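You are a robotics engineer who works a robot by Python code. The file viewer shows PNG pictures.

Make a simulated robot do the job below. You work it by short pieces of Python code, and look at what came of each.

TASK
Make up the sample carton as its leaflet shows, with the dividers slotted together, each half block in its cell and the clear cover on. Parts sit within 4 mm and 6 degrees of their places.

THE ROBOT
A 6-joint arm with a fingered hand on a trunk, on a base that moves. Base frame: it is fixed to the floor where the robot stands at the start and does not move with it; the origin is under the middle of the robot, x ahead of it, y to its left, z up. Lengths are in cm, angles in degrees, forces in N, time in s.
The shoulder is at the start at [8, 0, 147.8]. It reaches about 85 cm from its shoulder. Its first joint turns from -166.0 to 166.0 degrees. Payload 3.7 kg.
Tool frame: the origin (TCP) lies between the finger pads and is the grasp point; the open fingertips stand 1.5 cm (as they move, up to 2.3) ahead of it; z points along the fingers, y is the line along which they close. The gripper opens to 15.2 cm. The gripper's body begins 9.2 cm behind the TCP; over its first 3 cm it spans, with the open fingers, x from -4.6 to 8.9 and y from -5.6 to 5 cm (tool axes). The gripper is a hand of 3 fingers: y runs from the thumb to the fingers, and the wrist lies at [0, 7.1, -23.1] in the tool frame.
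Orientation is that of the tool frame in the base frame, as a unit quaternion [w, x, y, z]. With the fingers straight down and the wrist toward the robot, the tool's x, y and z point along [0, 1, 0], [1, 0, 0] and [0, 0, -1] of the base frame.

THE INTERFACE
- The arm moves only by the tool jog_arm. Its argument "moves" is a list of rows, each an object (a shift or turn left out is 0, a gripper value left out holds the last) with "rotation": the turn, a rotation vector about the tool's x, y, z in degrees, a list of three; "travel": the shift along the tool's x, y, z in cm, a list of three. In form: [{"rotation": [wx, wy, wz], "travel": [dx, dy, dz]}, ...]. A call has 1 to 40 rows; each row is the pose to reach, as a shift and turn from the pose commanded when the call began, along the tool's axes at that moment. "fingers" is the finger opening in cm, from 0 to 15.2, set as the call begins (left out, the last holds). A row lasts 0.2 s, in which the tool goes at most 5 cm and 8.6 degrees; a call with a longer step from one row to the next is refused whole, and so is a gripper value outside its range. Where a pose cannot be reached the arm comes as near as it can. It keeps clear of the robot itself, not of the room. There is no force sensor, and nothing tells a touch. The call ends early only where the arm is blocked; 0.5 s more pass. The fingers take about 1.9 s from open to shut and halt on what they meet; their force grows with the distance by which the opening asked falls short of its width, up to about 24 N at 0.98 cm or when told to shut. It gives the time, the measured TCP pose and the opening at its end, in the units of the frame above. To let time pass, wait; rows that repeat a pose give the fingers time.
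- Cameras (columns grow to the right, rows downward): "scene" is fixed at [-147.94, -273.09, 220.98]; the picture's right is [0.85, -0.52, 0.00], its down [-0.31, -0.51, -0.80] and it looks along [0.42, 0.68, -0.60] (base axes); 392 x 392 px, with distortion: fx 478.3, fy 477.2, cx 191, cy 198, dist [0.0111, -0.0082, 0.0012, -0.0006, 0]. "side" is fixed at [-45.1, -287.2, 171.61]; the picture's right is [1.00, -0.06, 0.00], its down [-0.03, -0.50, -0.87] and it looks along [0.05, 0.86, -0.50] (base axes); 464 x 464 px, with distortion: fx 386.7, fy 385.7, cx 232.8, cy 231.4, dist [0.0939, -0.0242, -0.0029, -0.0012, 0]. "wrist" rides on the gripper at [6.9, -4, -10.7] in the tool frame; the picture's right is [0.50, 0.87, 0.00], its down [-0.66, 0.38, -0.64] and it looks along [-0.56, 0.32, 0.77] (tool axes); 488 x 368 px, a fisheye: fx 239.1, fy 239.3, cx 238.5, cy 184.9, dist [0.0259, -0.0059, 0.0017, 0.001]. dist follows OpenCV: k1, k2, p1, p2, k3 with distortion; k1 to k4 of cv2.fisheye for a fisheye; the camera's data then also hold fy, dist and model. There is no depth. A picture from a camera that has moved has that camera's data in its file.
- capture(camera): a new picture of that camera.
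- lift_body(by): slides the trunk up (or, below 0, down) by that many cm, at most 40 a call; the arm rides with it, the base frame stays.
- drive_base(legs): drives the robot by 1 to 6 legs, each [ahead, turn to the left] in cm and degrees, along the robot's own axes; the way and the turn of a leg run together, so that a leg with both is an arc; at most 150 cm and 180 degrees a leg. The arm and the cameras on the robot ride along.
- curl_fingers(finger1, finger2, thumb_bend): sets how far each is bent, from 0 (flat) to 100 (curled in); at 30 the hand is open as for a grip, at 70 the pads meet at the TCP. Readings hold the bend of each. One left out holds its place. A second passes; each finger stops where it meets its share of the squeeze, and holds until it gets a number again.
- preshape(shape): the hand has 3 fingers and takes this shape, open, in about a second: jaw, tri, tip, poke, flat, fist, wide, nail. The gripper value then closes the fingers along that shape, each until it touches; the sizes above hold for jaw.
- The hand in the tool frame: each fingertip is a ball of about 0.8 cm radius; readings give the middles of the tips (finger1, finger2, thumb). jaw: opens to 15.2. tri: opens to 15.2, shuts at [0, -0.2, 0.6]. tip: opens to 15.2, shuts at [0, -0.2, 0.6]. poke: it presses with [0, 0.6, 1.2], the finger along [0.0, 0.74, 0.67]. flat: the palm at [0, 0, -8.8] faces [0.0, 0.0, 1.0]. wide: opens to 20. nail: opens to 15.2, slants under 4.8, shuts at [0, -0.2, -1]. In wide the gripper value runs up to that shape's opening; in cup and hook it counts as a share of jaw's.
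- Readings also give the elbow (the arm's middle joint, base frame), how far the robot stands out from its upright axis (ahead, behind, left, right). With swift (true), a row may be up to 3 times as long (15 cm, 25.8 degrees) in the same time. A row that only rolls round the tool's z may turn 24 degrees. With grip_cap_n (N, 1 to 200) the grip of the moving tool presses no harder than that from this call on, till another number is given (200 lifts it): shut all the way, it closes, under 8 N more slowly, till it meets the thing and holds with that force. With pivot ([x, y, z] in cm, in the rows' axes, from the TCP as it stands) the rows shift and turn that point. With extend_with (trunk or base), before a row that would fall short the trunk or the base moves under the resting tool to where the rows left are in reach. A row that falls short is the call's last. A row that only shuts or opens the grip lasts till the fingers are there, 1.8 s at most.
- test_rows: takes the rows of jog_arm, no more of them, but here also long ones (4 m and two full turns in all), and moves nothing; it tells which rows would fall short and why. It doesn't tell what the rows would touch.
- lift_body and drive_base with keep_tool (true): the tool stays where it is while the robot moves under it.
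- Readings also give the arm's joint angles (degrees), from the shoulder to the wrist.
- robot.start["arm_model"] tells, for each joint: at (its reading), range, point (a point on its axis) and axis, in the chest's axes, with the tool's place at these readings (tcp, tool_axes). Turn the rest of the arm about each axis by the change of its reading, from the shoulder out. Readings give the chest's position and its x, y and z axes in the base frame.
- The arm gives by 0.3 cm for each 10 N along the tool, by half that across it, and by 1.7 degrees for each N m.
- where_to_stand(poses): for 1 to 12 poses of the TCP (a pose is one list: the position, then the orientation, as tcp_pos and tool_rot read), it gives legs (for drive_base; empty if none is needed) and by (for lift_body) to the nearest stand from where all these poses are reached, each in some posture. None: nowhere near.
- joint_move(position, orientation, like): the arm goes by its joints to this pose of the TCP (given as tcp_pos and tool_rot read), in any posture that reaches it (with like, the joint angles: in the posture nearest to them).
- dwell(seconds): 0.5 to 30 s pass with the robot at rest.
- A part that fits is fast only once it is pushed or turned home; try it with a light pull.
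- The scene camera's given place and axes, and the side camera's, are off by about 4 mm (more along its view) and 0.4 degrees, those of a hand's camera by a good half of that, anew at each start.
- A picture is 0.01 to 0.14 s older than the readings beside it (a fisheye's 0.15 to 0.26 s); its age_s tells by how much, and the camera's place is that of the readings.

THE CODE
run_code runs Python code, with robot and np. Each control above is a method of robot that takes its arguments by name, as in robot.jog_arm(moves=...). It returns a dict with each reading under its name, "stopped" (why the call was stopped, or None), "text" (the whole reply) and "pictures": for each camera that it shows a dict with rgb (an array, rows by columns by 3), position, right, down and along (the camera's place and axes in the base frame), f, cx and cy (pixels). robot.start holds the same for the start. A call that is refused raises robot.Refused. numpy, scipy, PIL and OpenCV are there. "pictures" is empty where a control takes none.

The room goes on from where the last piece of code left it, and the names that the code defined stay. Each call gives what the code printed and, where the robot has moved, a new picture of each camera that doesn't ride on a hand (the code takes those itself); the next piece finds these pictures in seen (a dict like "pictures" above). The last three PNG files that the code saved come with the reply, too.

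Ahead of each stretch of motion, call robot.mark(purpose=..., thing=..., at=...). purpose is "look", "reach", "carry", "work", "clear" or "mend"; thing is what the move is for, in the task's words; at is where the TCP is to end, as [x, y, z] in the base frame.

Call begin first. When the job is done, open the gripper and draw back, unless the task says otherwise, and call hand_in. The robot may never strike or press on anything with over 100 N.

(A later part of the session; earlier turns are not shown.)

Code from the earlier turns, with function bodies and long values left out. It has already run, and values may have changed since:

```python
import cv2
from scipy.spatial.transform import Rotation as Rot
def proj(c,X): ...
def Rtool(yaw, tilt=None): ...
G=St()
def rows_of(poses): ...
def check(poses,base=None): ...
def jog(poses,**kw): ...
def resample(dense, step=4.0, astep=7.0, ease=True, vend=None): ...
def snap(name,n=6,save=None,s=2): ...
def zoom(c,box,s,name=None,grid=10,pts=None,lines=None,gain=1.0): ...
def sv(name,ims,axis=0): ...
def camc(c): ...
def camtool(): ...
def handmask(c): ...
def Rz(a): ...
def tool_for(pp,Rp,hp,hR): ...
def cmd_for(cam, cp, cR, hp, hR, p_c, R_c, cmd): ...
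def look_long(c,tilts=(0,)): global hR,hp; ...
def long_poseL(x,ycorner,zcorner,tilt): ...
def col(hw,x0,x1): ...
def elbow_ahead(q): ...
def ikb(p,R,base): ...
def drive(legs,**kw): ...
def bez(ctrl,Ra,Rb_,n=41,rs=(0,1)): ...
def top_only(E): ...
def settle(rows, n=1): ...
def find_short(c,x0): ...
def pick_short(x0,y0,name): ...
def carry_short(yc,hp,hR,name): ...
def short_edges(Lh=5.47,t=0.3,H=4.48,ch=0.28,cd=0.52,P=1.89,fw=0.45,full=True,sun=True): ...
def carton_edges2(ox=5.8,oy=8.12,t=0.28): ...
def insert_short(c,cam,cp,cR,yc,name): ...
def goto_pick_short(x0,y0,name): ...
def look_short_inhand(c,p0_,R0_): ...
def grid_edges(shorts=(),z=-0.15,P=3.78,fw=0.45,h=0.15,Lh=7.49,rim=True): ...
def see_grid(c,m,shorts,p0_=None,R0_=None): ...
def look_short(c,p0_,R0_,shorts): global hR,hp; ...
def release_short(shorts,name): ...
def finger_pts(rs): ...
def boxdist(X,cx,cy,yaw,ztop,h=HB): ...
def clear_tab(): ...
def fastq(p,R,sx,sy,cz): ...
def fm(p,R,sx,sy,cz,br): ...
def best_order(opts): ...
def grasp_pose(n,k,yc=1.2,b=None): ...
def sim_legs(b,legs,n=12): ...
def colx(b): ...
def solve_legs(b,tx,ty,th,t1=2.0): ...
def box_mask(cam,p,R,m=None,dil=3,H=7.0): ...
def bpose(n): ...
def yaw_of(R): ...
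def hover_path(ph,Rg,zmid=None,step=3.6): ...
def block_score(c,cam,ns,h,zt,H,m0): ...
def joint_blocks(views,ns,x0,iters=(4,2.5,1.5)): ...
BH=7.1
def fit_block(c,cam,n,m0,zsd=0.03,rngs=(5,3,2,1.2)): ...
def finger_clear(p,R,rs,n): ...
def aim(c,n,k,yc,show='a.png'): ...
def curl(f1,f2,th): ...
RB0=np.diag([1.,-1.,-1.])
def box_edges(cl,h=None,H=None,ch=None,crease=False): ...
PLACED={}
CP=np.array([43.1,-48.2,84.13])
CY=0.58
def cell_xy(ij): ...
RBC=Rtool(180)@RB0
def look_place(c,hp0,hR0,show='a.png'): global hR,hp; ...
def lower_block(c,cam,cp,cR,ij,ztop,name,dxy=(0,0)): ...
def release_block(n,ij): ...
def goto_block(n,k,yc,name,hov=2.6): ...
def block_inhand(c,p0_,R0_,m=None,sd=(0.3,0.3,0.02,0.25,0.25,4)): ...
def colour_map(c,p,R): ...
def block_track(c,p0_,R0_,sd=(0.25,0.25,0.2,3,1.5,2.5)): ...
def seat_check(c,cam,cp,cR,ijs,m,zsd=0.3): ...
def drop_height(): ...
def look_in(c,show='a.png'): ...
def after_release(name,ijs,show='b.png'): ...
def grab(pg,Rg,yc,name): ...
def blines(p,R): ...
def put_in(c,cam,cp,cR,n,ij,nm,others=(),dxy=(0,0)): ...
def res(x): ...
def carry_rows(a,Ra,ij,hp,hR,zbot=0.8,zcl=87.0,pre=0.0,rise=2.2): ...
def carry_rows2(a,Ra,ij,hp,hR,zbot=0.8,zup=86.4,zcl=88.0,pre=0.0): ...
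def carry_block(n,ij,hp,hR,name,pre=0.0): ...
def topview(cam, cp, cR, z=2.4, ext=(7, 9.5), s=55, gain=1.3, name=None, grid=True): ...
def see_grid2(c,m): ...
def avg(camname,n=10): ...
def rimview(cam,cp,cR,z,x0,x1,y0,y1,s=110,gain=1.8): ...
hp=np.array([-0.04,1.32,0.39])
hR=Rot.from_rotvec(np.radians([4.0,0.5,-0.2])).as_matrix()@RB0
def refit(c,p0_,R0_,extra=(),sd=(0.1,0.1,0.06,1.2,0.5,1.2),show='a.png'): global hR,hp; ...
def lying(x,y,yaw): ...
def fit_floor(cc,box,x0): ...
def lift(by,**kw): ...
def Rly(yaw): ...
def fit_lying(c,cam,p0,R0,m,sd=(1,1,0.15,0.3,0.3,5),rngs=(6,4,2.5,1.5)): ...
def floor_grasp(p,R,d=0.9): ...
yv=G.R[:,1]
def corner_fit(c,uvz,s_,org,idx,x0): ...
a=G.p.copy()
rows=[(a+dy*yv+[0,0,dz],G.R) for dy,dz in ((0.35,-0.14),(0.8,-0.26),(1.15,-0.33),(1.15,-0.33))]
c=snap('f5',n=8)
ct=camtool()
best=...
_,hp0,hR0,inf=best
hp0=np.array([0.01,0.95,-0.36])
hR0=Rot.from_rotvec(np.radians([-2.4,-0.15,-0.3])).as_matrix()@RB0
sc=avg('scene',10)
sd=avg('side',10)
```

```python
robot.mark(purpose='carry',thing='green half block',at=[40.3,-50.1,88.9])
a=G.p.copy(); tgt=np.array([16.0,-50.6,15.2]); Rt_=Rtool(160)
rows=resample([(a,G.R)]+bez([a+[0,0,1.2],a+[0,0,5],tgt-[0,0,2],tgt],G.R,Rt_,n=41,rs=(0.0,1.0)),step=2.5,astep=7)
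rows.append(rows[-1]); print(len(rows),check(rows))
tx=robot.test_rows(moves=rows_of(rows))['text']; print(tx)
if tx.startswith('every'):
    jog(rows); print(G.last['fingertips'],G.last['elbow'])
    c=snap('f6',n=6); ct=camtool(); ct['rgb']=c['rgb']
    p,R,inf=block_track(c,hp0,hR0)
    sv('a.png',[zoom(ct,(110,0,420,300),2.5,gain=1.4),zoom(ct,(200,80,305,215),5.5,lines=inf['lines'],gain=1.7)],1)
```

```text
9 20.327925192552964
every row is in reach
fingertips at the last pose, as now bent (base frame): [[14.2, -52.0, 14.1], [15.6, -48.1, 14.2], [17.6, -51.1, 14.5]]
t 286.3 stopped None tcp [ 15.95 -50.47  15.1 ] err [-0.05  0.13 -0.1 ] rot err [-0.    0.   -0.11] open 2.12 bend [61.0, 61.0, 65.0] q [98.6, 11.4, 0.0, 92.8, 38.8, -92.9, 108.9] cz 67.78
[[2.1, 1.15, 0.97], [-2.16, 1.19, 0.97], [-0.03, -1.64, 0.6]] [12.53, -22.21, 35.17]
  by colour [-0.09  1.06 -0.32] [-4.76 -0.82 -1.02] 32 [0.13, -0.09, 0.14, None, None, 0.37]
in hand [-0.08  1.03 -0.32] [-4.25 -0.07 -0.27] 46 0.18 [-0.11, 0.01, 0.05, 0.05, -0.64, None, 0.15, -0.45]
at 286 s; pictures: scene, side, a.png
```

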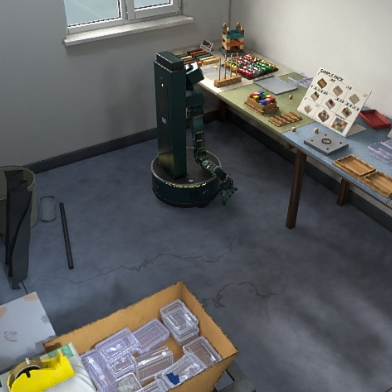

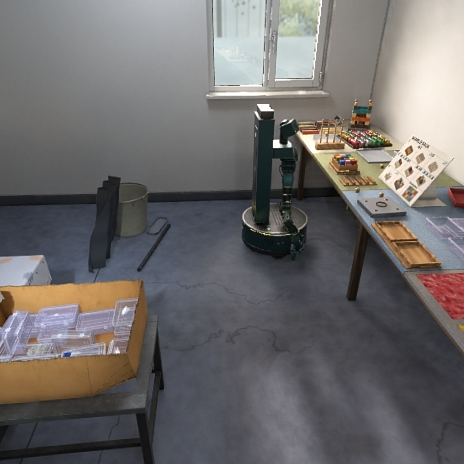

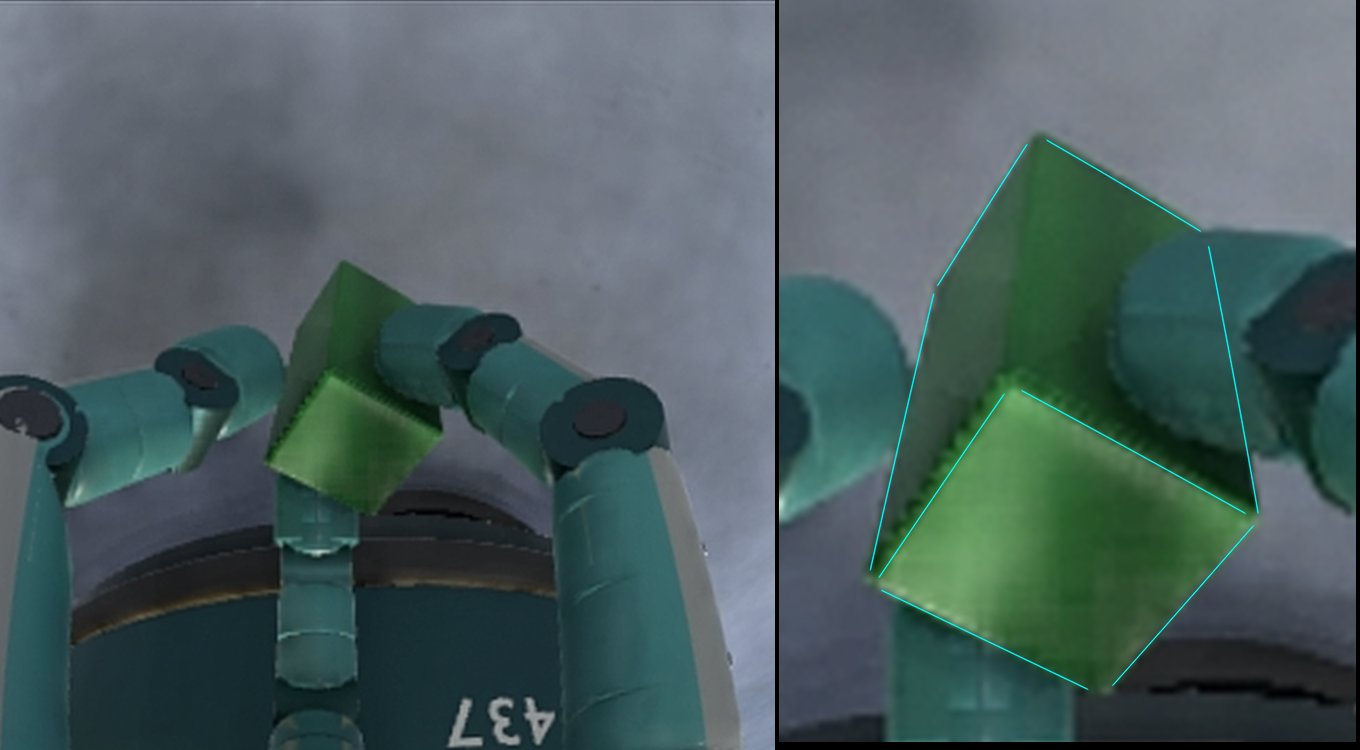

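```python
hp0,hR0=p,R
lift(40)
if G.last['stopped'] is None: lift(40)
print(G.last['fingertips'],G.last['trunk travel left (down, up)'])
c=snap('f7',n=6); ct=camtool(); ct['rgb']=c['rgb']
p,R,inf=block_track(c,hp0,hR0)
sv('a.png',[zoom(camc(c),(0,0,488,368),2,gain=1.3,lines=[((30.5,-90,78.35),(30.5,-20,78.35))]),zoom(ct,(200,80,305,215),5.5,lines=inf['lines'],gain=1.7)],1)
```

```text
t 291.6 stopped None tcp [ 15.96 -50.61  55.04] err [0. 0. 0.] rot err [0. 0. 0.] open 2.12 bend [61.0, 61.0, 65.0] q [98.6, 11.5, 0.0, 92.4, 38.8, -92.6, 108.8] cz 107.92
t 296.9 stopped None tcp [ 15.88 -50.44  94.93] err [0. 0. 0.] rot err [0. 0. 0.] open 2.12 bend [61.0, 61.0, 65.0] q [98.6, 11.5, 0.0, 92.6, 38.8, -92.7, 108.9] cz 147.74
[[2.1, 1.15, 0.97], [-2.16, 1.19, 0.97], [-0.03, -1.64, 0.6]] [-83.9, 0.1]
  by colour [ 0.    1.04 -0.4 ] [-3.52 -0.35 -0.05] 37 [0.08, 0.06, 0.09, -0.01, 0.36, -0.03]
in hand [-0.06  1.02 -0.38] [-3.73  0.34 -0.08] 52 0.17 [-0.17, -0.11, 0.17, 0.04, -0.18, None, -0.36, -0.2]
at 297 s; pictures: scene, side, a.png
```

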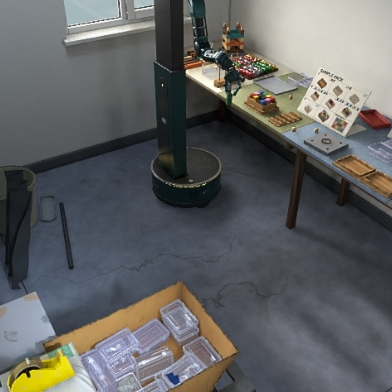

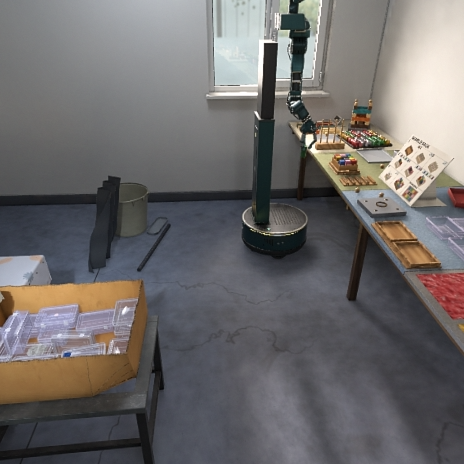

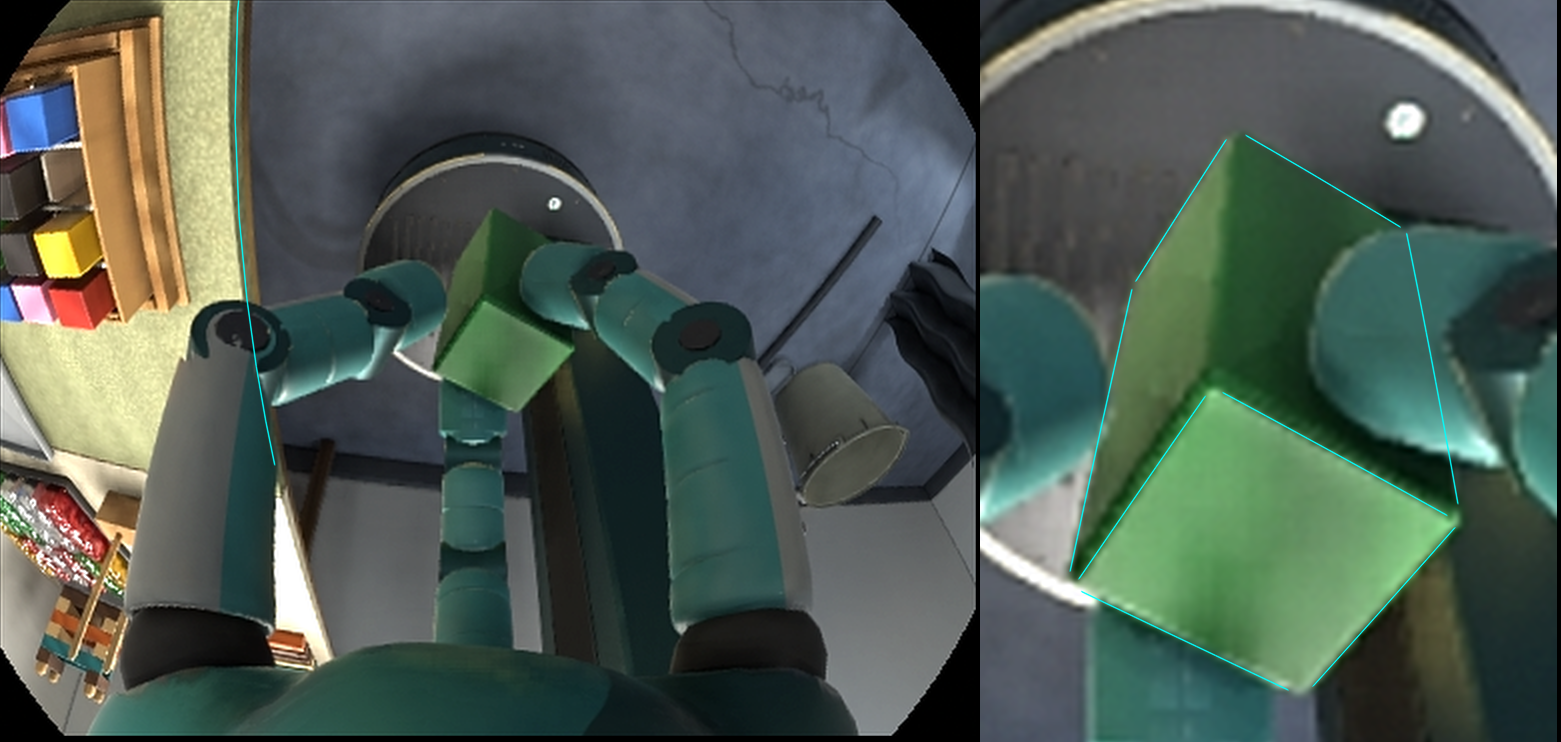

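```python
hp0,hR0=np.array([-0.05,1.02,-0.37]),Rot.from_rotvec(np.radians([-3.8,0.1,-0.1])).as_matrix()@RB0
drive([[17,0]])
pt,Rt=tool_for(CP+Rz(CY)@np.r_[cell_xy((2,2))+[-0.06,0],3.1+BH],Rz(CY)@RBC,hp0,hR0)
a=G.p.copy()
rows=settle(resample(bez([a,(a+pt)/2*[1,1,0]+[0,0,max(a[2],pt[2]+0.6)],pt+[0,0,0.6],pt],G.R,Rt,n=31,rs=(0,0.9)),step=2.6,astep=7))
print(len(rows),check(rows),pt)
tx=robot.test_rows(moves=rows_of(rows))['text']; print(tx)
if tx.startswith('every'):
    jog(rows); print(G.last['fingertips'])
    c=snap('g30',n=10)
    cam,cp,cR=refit(c,hp0,hR0)
```

```text
t 298.6 stopped None tcp [ 32.83 -50.11  95.1 ] err [0. 0. 0.] rot err [0. 0. 0.] open 2.12 bend [61.0, 61.0, 65.0] q [98.6, 11.5, 0.0, 92.8, 38.8, -92.8, 109.0] cz 147.72
(22.64, -11.76, np.float64(1.4726190623253714), 147.72)
7 18.888150304336932 [ 40.32 -50.17  94.03]
every row is in reach
fingertips at the last pose, as now bent (base frame): [[39.6, -52.2, 92.8], [39.5, -48.0, 92.9], [42.4, -50.1, 93.4]]
t 300.2 stopped None tcp [ 40.77 -50.05  93.77] err [ 0.45  0.12 -0.26] rot err [-0.04 -0.17  0.09] open 2.12 bend [61.0, 61.0, 65.0] q [89.8, 15.2, 0.0, 83.7, 44.2, -95.7, 97.0] cz 147.86
[[2.1, 1.15, 0.97], [-2.17, 1.24, 0.98], [-0.03, -1.64, 0.6]]
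in hand [-0.05  1.   -0.38] [-3.4   0.47 -0.05] 44 [-0.03, -0.0, -0.11, 0.07, -0.09, -0.16, None, -0.11]
grid [ 43.   -48.29  84.22] [-0.01  0.    0.54] 67 0.26 [-0.21, -0.34, 1.35, 0.59, 1.54, 0.31, 0.27, -0.11, 1.26, -0.16, -0.01]
bottom [-3.13 -1.6   2.75] top [-3.19 -1.56  9.85] [-0.38 -0.48  0.07] tcp [-2.17 -1.61  9.53]
at 300 s; pictures: scene, side, a.png
```

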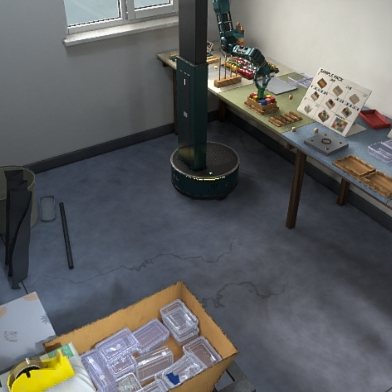

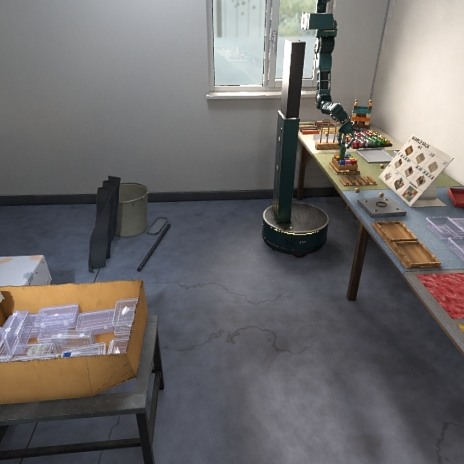

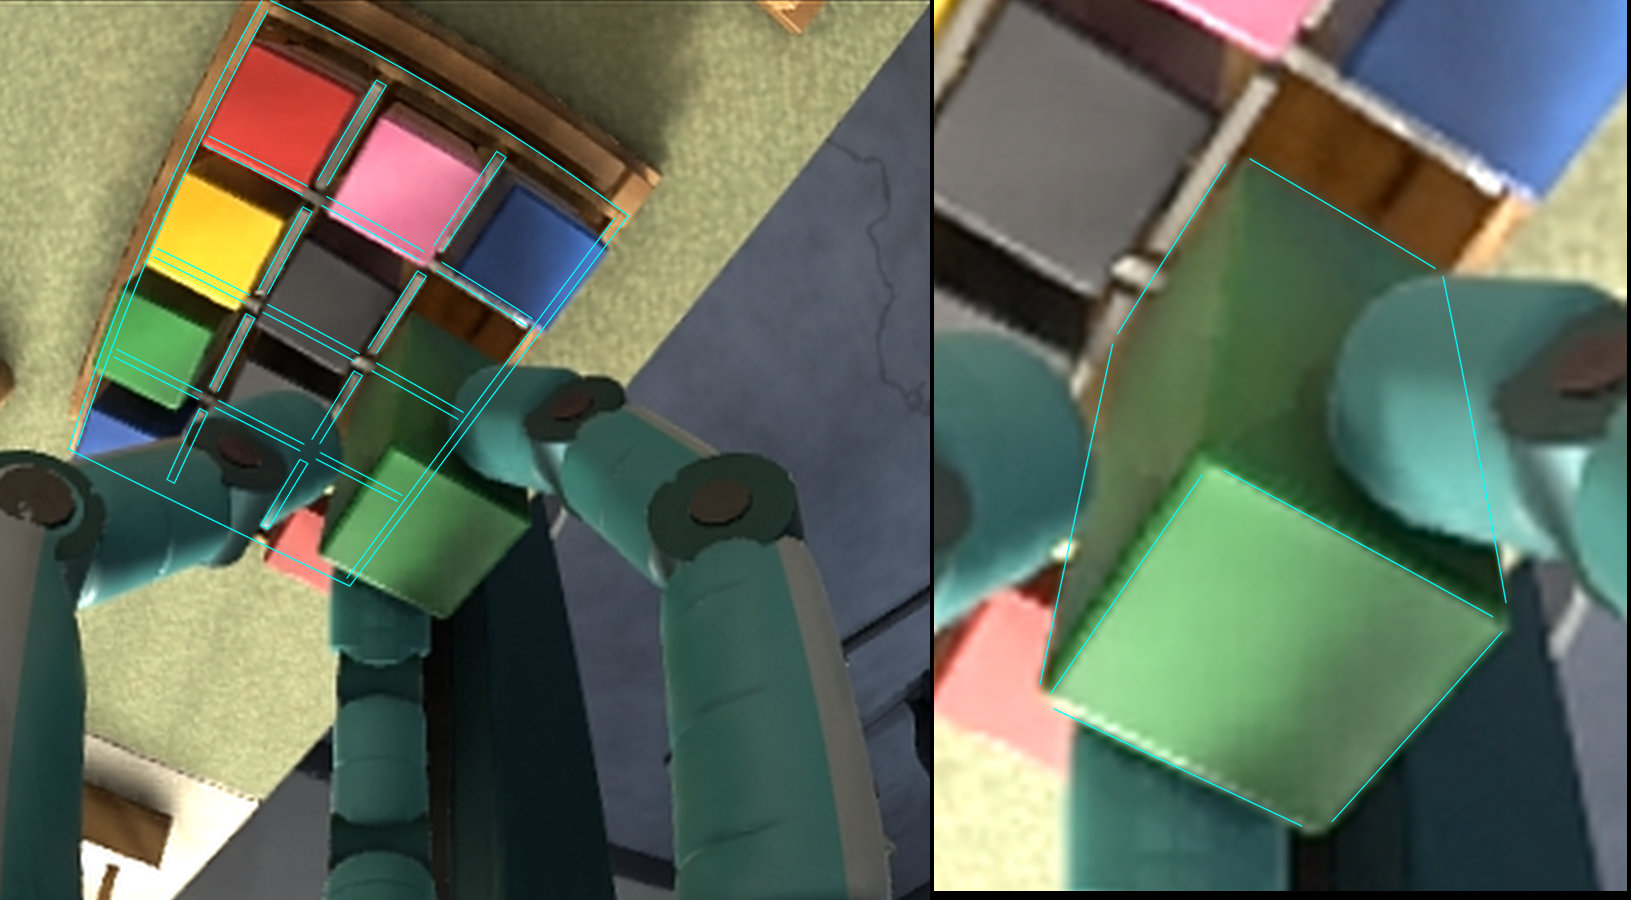

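```python
rows=[cmd_for(cam,cp,cR,hp,hR,np.r_[-3.85,-1.89,zb+BH],RBC,c['cmd']) for zb in (2.75,2.2,1.1,0.62,0.55,0.55)]
jog(rows); print(G.last['fingertips'])
c=snap('g31',n=12)
cam,cp,cR=refit(c,hp,hR,[(1,2)])
sv('t.png',[rimview(cam,cp,cR,-0.1,-6.5,-1,-8.5,1)],0)
```

```text
t 301.4 stopped None tcp [ 40.13 -50.31  91.6 ] err [ 0.46  0.2  -0.23] rot err [-0.02  0.07  0.09] open 2.12 bend [61.0, 61.0, 65.0] q [90.6, 16.1, 0.0, 77.7, 43.3, -93.0, 93.2] cz 147.86
[[2.1, 1.15, 0.97], [-2.17, 1.24, 0.98], [-0.03, -1.64, 0.6]]
in hand [-0.06  0.98 -0.37] [-5.06  0.47 -0.07] 49 [-0.08, -0.06, 0.17, 0.04, 0.03, -0.05, -0.11, -0.14]
grid [ 43.02 -48.24  84.14] [-0.01  0.    0.55] 48 0.14 [-0.53, -0.49, -0.02, 0.12, 0.03, 0.07, -0.1, 0.01, 0.87, -0.79, -0.01]
bottom [-4.17 -1.92  0.63] top [-3.94 -1.93  7.72] [0.05 1.87 0.06] tcp [-2.94 -1.98  7.4 ]
at 301 s; pictures: scene, side, a.png, t.png
```

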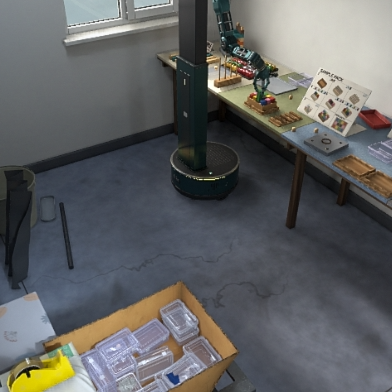

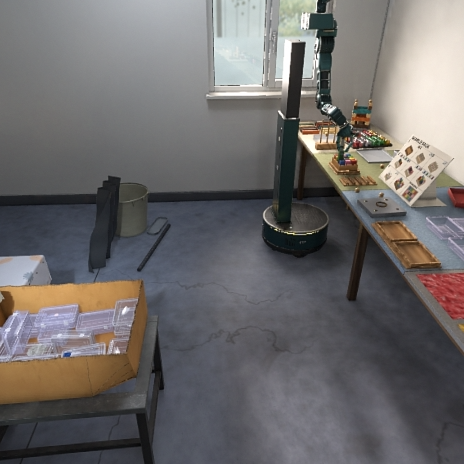

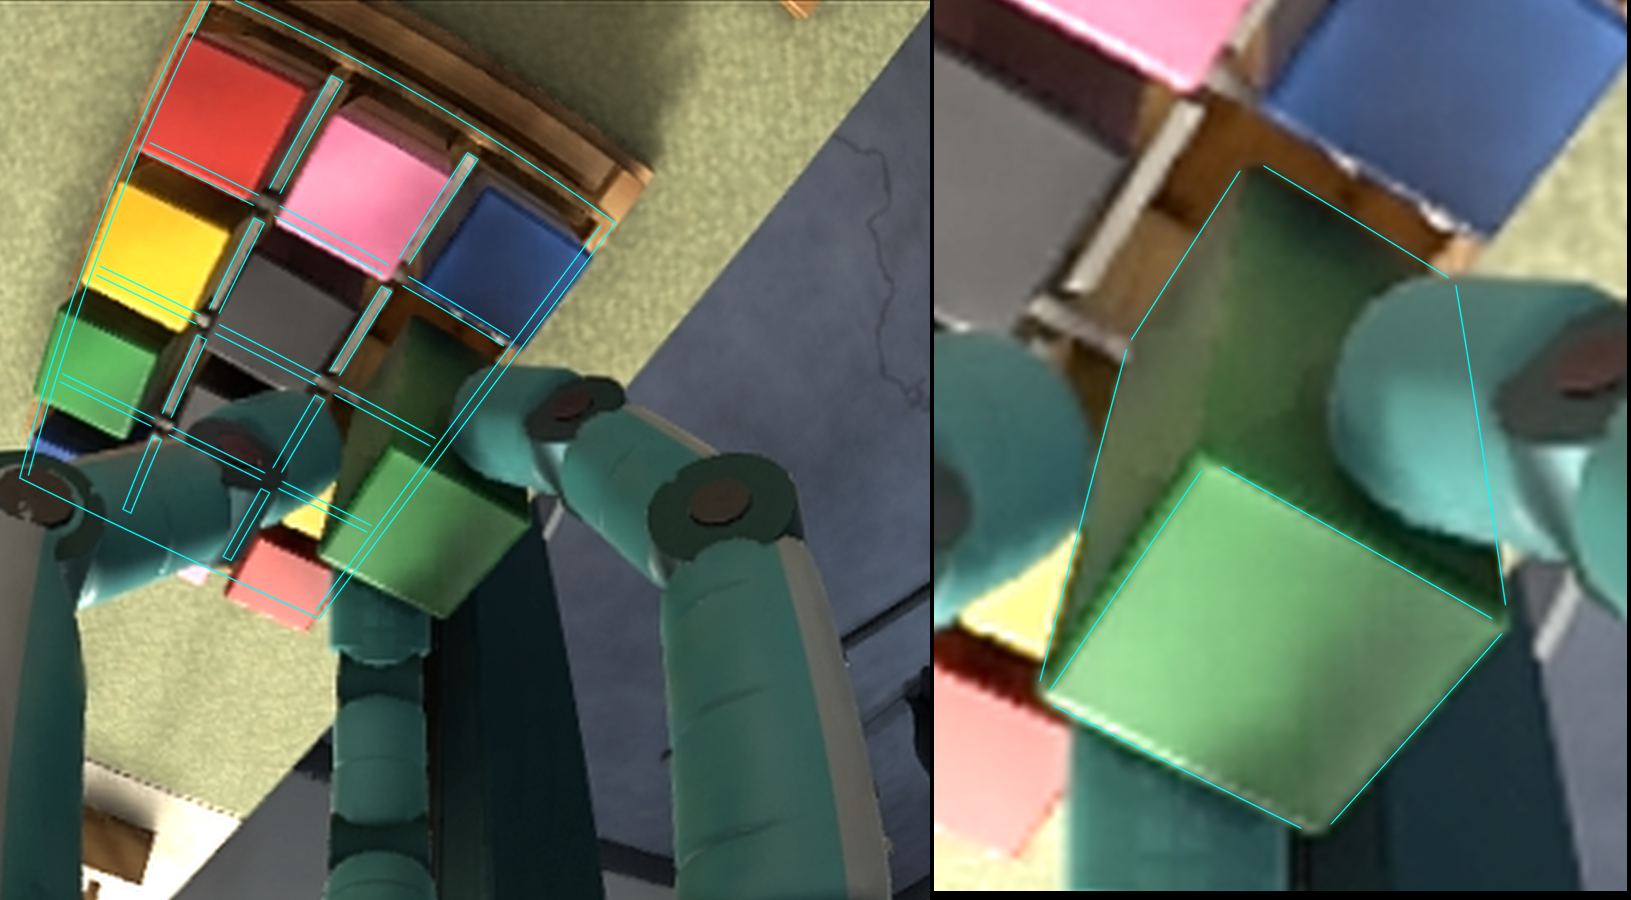

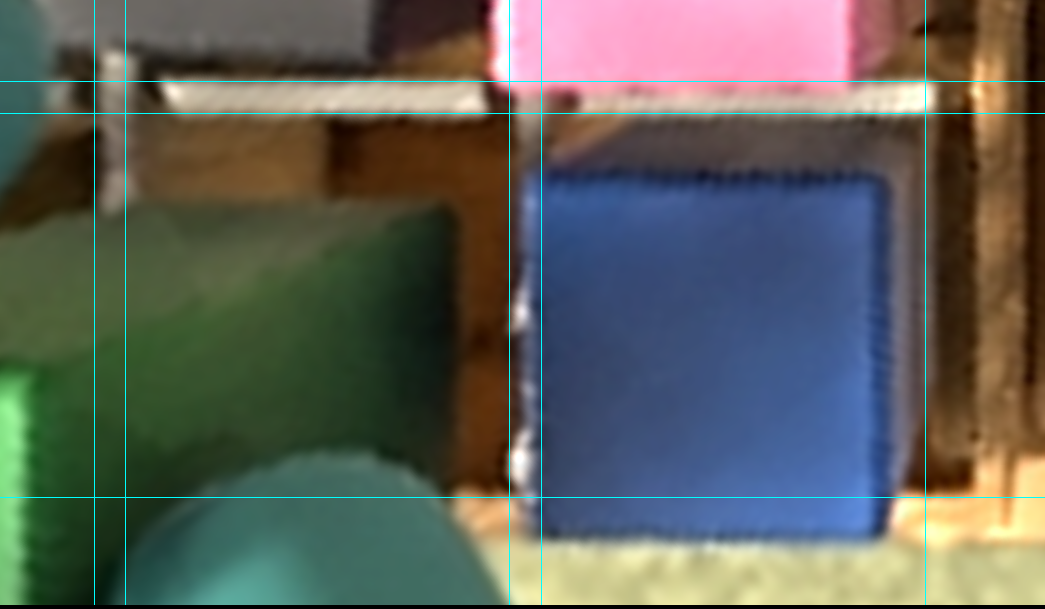

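```python
a=G.p.copy(); d=cR@np.array([0.35,0.0,0])
rows=[(a+d*f+[0,0,dz],G.R) for f,dz in ((0.55,-0.1),(1,-0.25),(1,-0.3),(1,-0.3))]
jog(rows); print(G.last['fingertips'])
c=snap('g32',n=12)
cam,cp,cR=refit(c,hp,hR,[(1,2)])
sv('t.png',[rimview(cam,cp,cR,-0.1,-6.5,-1,-8.5,1)],0)
```

```text
t 302.3 stopped None tcp [ 40.45 -50.5   91.39] err [ 0.43  0.01 -0.14] rot err [-0.02  0.07  0.09] open 2.12 bend [61.0, 61.0, 65.0] q [90.0, 16.1, 0.0, 77.3, 43.3, -92.2, 93.3] cz 147.86
[[2.1, 1.15, 0.97], [-2.17, 1.24, 0.98], [-0.03, -1.64, 0.6]]
in hand [-0.06  0.99 -0.37] [-5.03  0.43 -0.21] 49 [-0.04, 0.08, 0.17, 0.03, 0.01, -0.07, 0.07, 0.06]
grid [ 43.05 -48.53  84.22] [-0.01  0.    0.6 ] 60 0.07 [0.43, -0.48, 0.2, 0.17, 0.26, 0.17, -0.15, 0.11, -0.42, 0.0]
bottom [-3.79 -1.69  0.36] top [-3.57 -1.7   7.45] [0.12 1.81 0.19] tcp [-2.56 -1.76  7.14]
at 302 s; pictures: scene, side, a.png, t.png
```

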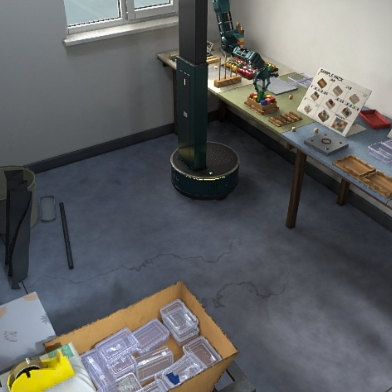

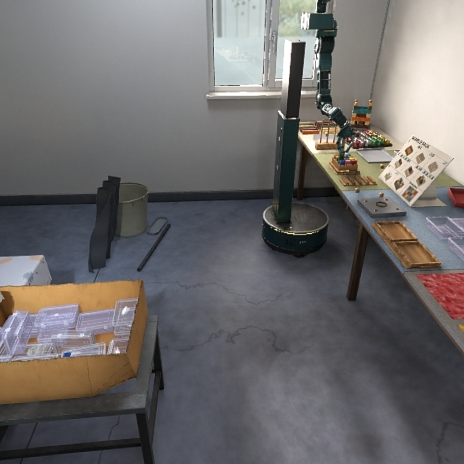

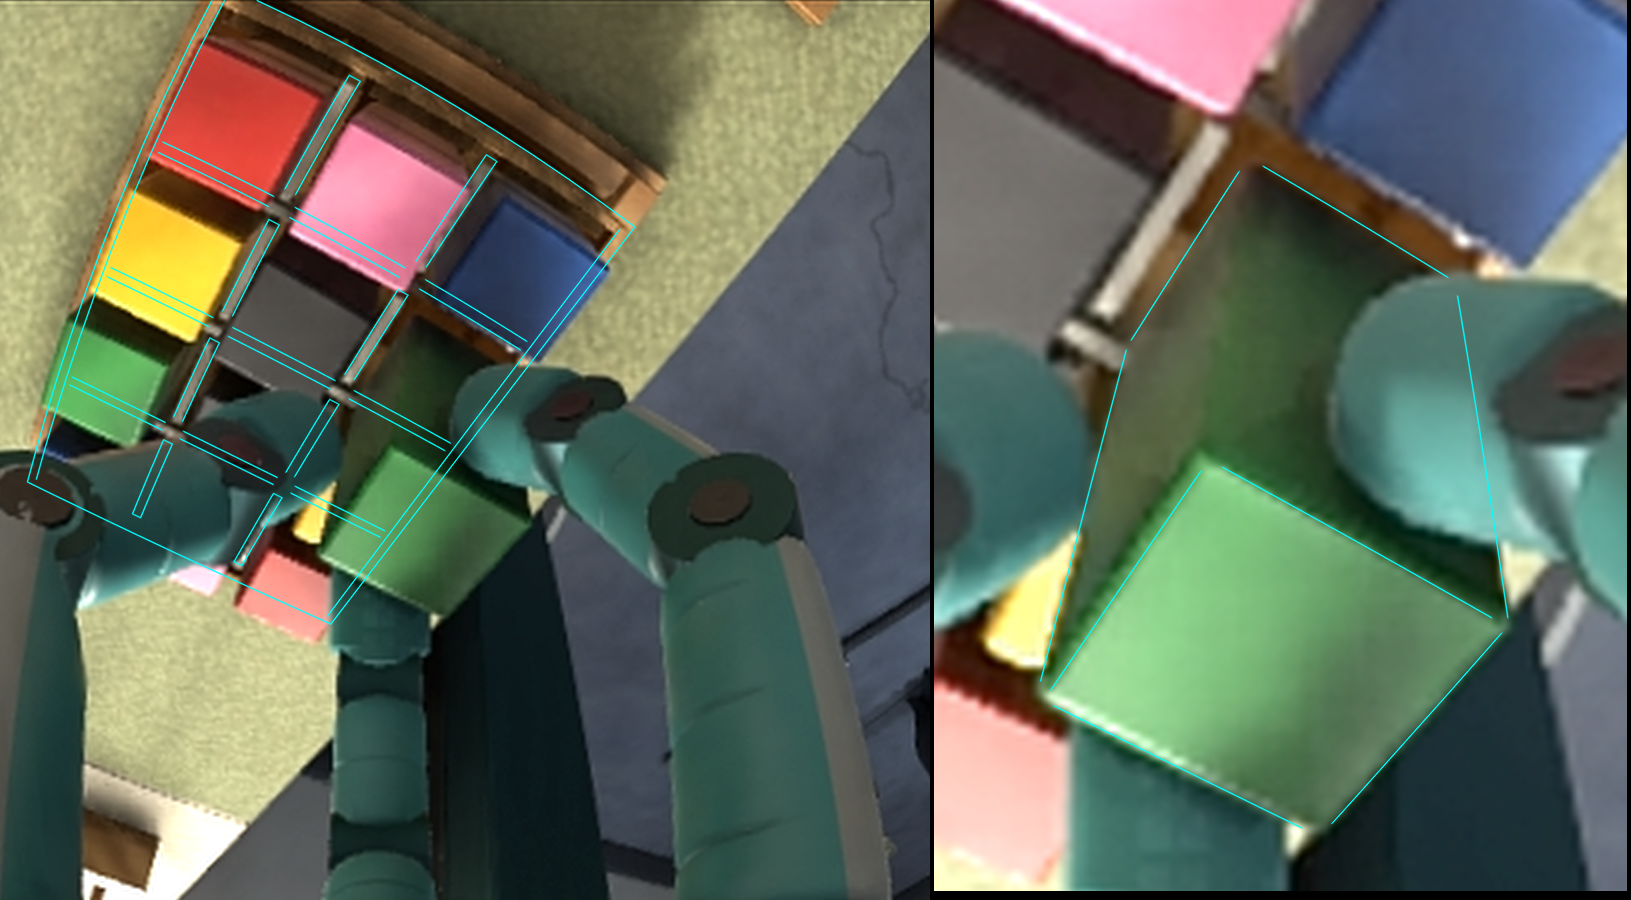

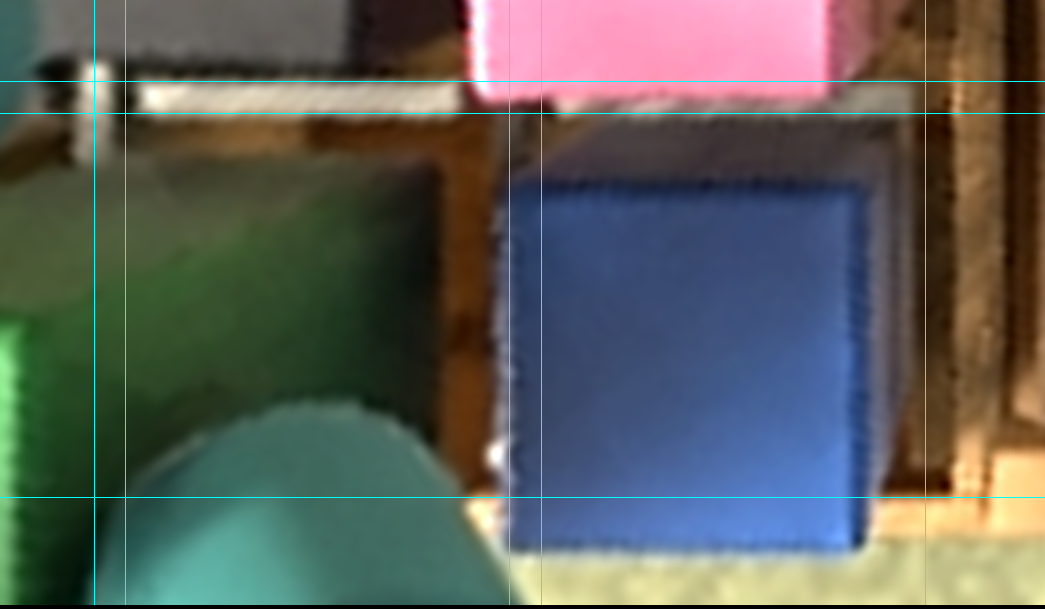

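```python
a=G.p.copy()
rows=[(a+cR@np.array(d),G.R) for d in ((0,-0.04,-0.3),(0,-0.05,-0.8),(-0.02,-0.05,-1.6),(-0.04,-0.05,-2.4),(-0.05,-0.05,-2.7),(-0.05,-0.05,-2.7))]
jog(rows); print(G.last['fingertips'])
c=snap('g33',n=8); tp=look_in(c)
```

```text
t 303.7 stopped None tcp [ 40.29 -50.44  88.6 ] err [ 0.32  0.12 -0.23] rot err [ 0.07 -0.01  0.09] open 2.12 bend [61.0, 61.0, 65.0] q [90.2, 16.9, 0.0, 70.3, 43.3, -87.8, 88.9] cz 147.86
[[2.1, 1.15, 0.97], [-2.17, 1.24, 0.98], [-0.03, -1.64, 0.6]]
grid [ 43.09 -48.31  84.04] [ 0.01 -0.    0.53] 33 0.12 [-0.09, -0.21, -0.03, 0.51, 0.76, -0.01, 0.47, -0.0, -0.09, -0.05, -0.03]
in hand [-0.05  0.97 -0.37] [-4.78  0.47 -0.15] 0.13
top [-3.75 -1.99  4.92] [0.13 1.54 0.15] tcp [-2.75 -2.03  4.6 ]
at 304 s; pictures: scene, side, a.png
```

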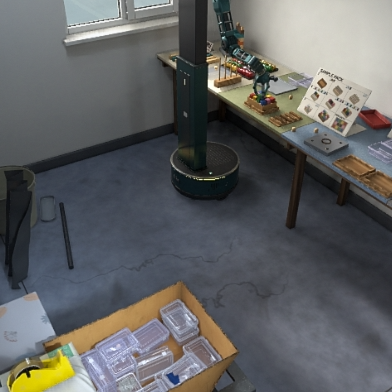

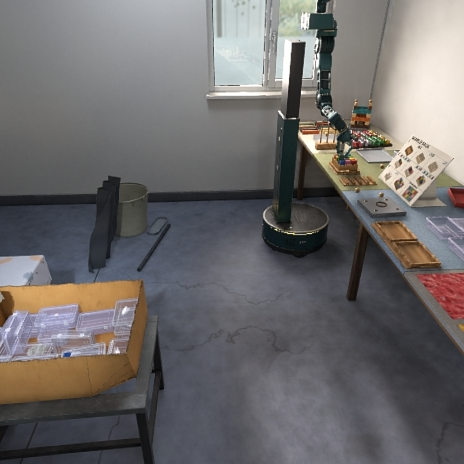

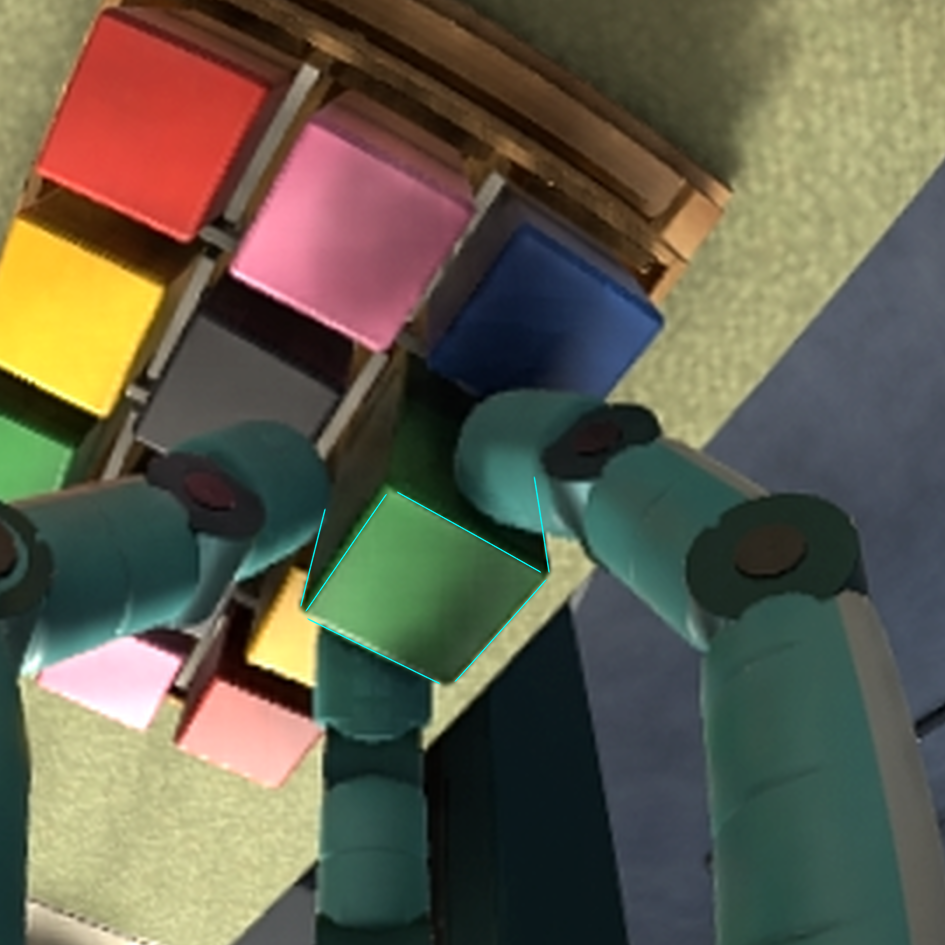

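```python
release_block('G2',(2,2))
c=snap('g34',n=12); m=handmask(c); cam0=camc(c); mg=m
for ij in PLACED: mg=box_mask(cam0,CP+Rz(CY)@np.r_[cell_xy(ij),2.45],Rz(CY),mg,7,H=2.8)
cam,cp,cR,inf=see_grid2(c,mg); topview(cam,cp,cR,s=60,name='t.png'); zoom(cam,(130,10,400,280),3,'a.png',gain=1.3);
```

```text
t 305.0 stopped None tcp [ 40.3  -50.44  88.63] err [ 0.33  0.12 -0.2 ] rot err [-0.02  0.07  0.09] open 2.88 bend [57.0, 57.0, 65.0] q [90.2, 16.9, 0.0, 70.3, 43.3, -87.9, 89.0] cz 147.86
[[2.82, 1.63, 0.8], [-2.81, 1.61, 0.74], [-0.03, -1.64, 0.6]]
grid [ 43.22 -48.28  84.13] [0.   0.   0.55] 26 0.2 [-0.22, 0.14, 0.0, -0.04]
at 305 s; pictures: scene, side, t.png, a.png
```

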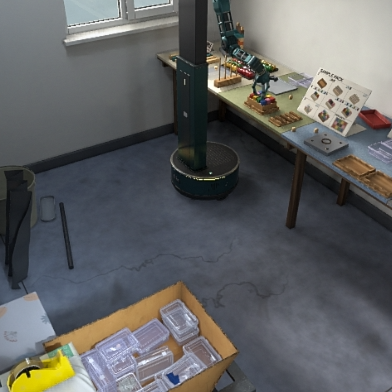

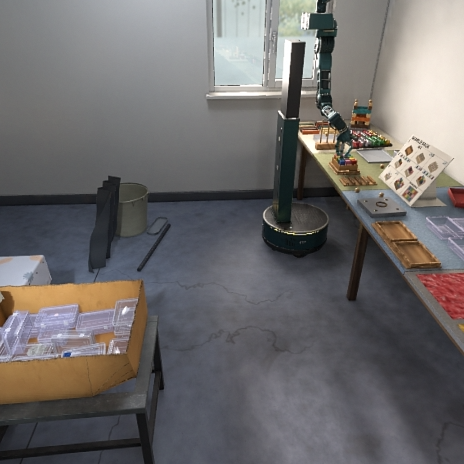

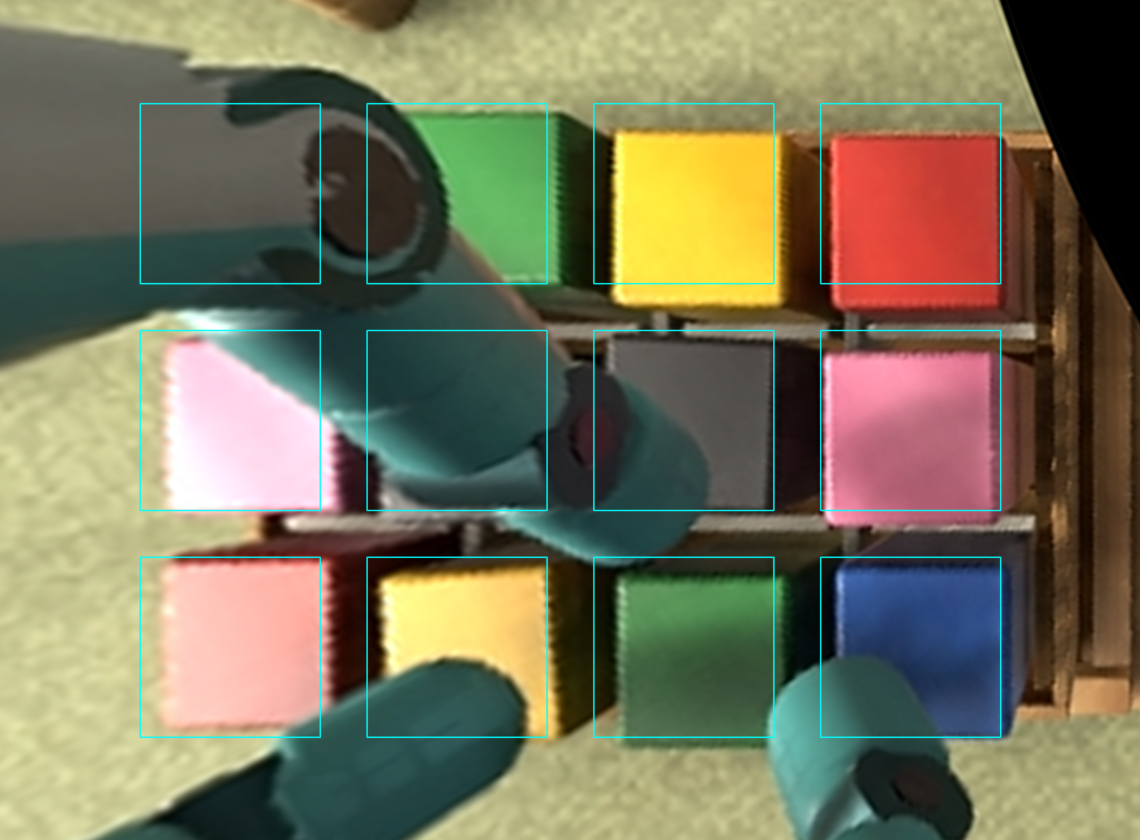

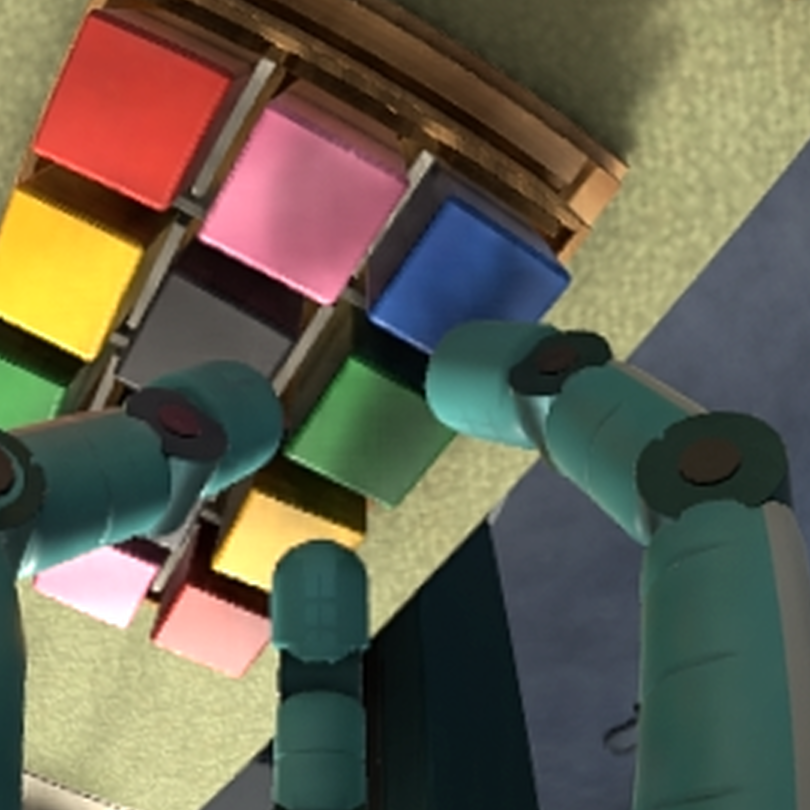

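```python
def edge_angles(name,ij,cpx=None):
    c=G.pics[name]; cam=camc(c); m=handmask(c); cR=Rz(CY); cp=np.array([43.04,-48.25,84.14])
    s=40; ext=(7,9.5)
    xs=np.arange(ext[0],-ext[0],-1/s); ys=np.arange(ext[1],-ext[1],-1/s)
    X,Y=np.meshgrid(xs,ys,indexing='ij'); P=cp+np.stack([X,Y,np.full_like(X,2.38)],-1).reshape(-1,3)@cR.T
    uv=proj(cam,P).reshape(X.shape+(2,)).astype(np.float32)
    im=cv2.remap(c['rgb'].astype(np.float32),uv[...,0],uv[...,1],cv2.INTER_CUBIC)
    mk=cv2.remap(m.astype(np.uint8),uv[...,0],uv[...,1],cv2.INTER_NEAREST,borderValue=1)>0
    if mk.mean()>0.6 and False: mk=~mk
    im=cv2.GaussianBlur(im,(0,0),1.6); x0,y0=cell_xy(ij); r0=(ext[0]-x0)*s; c0=(ext[1]-y0)*s
    gr=np.linalg.norm(np.gradient(im,axis=0),axis=2); gc=np.linalg.norm(np.gradient(im,axis=1),axis=2)
    out=[]
    for side in ('far','near','left','right'):
        pts=[]
        for t in np.linspace(-1.05,1.05,22):
            if side in('far','near'):
                cc=int(c0+t*s); rc=r0+(-1 if side=='far' else 1)*1.42*s; rr=np.arange(int(rc-0.42*s),int(rc+0.42*s))
                if mk[rr,cc].any(): continue
                g=gr[rr,cc]
            else:
                r_=int(r0+t*s); rc=c0+(-1 if side=='left' else 1)*1.42*s; rr=np.arange(int(rc-0.5*s),int(rc+0.5*s))
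                if mk[r_,rr].any(): continue
                g=gc[r_,rr]
            w=np.clip(g-0.5*g.max(),0,None); pts.append((t,(w*rr).sum()/w.sum()/s))
        if len(pts)>=12:
            pts=np.array(pts); k=np.polyfit(pts[:,0],pts[:,1],1); rs=np.std(pts[:,1]-np.polyval(k,pts[:,0]))
            ang=np.degrees(np.arctan(k[0]))*(-1 if side in('far','near') else 1)
            if rs<0.025: out.append(round(ang,1))
    return out
print(handmask(G.pics['g34']).mean())
for ij,names in (((2,1),('y14b','g24','b14','g34')),((2,0),('r24','y14b','g24','g34')),((2,2),('g34',)),((2,3),('b14','g31','g34')),((1,0),('r22b','g24','g34')),((1,1),('r23','b14','y12')),((1,2),('y14b','y13','k23')),((1,3),('g24','g34')),((0,0),('p12','r22b')),((0,1),('y14b','r23')),((0,2),('y14b','g34')),((0,3),('g24','g34'))):
    o=[edge_angles(n,ij) for n in names]; al=sum(o,[])
    print(ij,PLACED[ij],'median',round(float(np.median(al)),1) if al else None,[[float(v) for v in x] for x in o])
```

```text
0.22599452066999287
(2, 1) Y1 median 3.8 [[3.5, 3.8, 3.8], [3.9, 4.8], [3.5, 4.7], [2.9, 3.5, 4.9]]
(2, 0) R2 median 0.6 [[0.9, 0.9, 1.4], [], [-1.4, 0.0, -0.8], [0.6]]
(2, 2) G2 median -0.6 [[-0.6]]
(2, 3) B1 median -0.1 [[-0.5, 0.7], [-0.6], [0.2]]
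(1, 0) P1 median 0.7 [[0.5, 0.8], [1.3, 0.4, 1.0], [0.4]]
(1, 1) K2 median 0.2 [[], [0.2, 0.2], [-0.2, 0.4]]
(1, 2) K1 median 2.1 [[2.1, 2.1], [1.9, 3.8], [-1.1]]
(1, 3) P2 median 0.3 [[-0.2, 0.4], [-2.9, 0.3, 1.5]]
(0, 0) B2 median 0.9 [[0.4, 1.6, 1.4], [0.0, 0.4, 1.3]]
(0, 1) G1 median 0.4 [[-0.4, -0.1, 0.9], [0.5, 0.3, 0.6]]
(0, 2) Y2 median -0.2 [[-0.2, -0.2, -0.8, -0.0], [-0.3, -0.2, -0.4, -0.1]]
(0, 3) R1 median 0.2 [[-1.2, 0.2, -0.5], [0.3, 0.6, 0.4]]
at 305 s; pictures: none, as the robot has not moved
```

```python
c2=camc(G.pics['w2']); c1=camc(G.pics['w1'])
sv('a.png',[zoom(c2,(290,0,440,100),7,gain=0.95),zoom(c1,(350,0,488,180),5.5,gain=0.95)],1)
for k_ in ('w0','w3','w4'):
    cc=camc(G.pics[k_]); print(k_,cc['p'],proj(cc,np.array([[47.8,12.1,85]])))
```

```text
w0 [ 18.48 -46.35 102.54] [[554.88 -44.73]]
w3 [ 52.63 -77.47 110.8 ] [[607.02 192.16]]
w4 [ 50.56 -69.42  96.03] [[126.26 321.54]]
at 305 s; pictures: a.png
```

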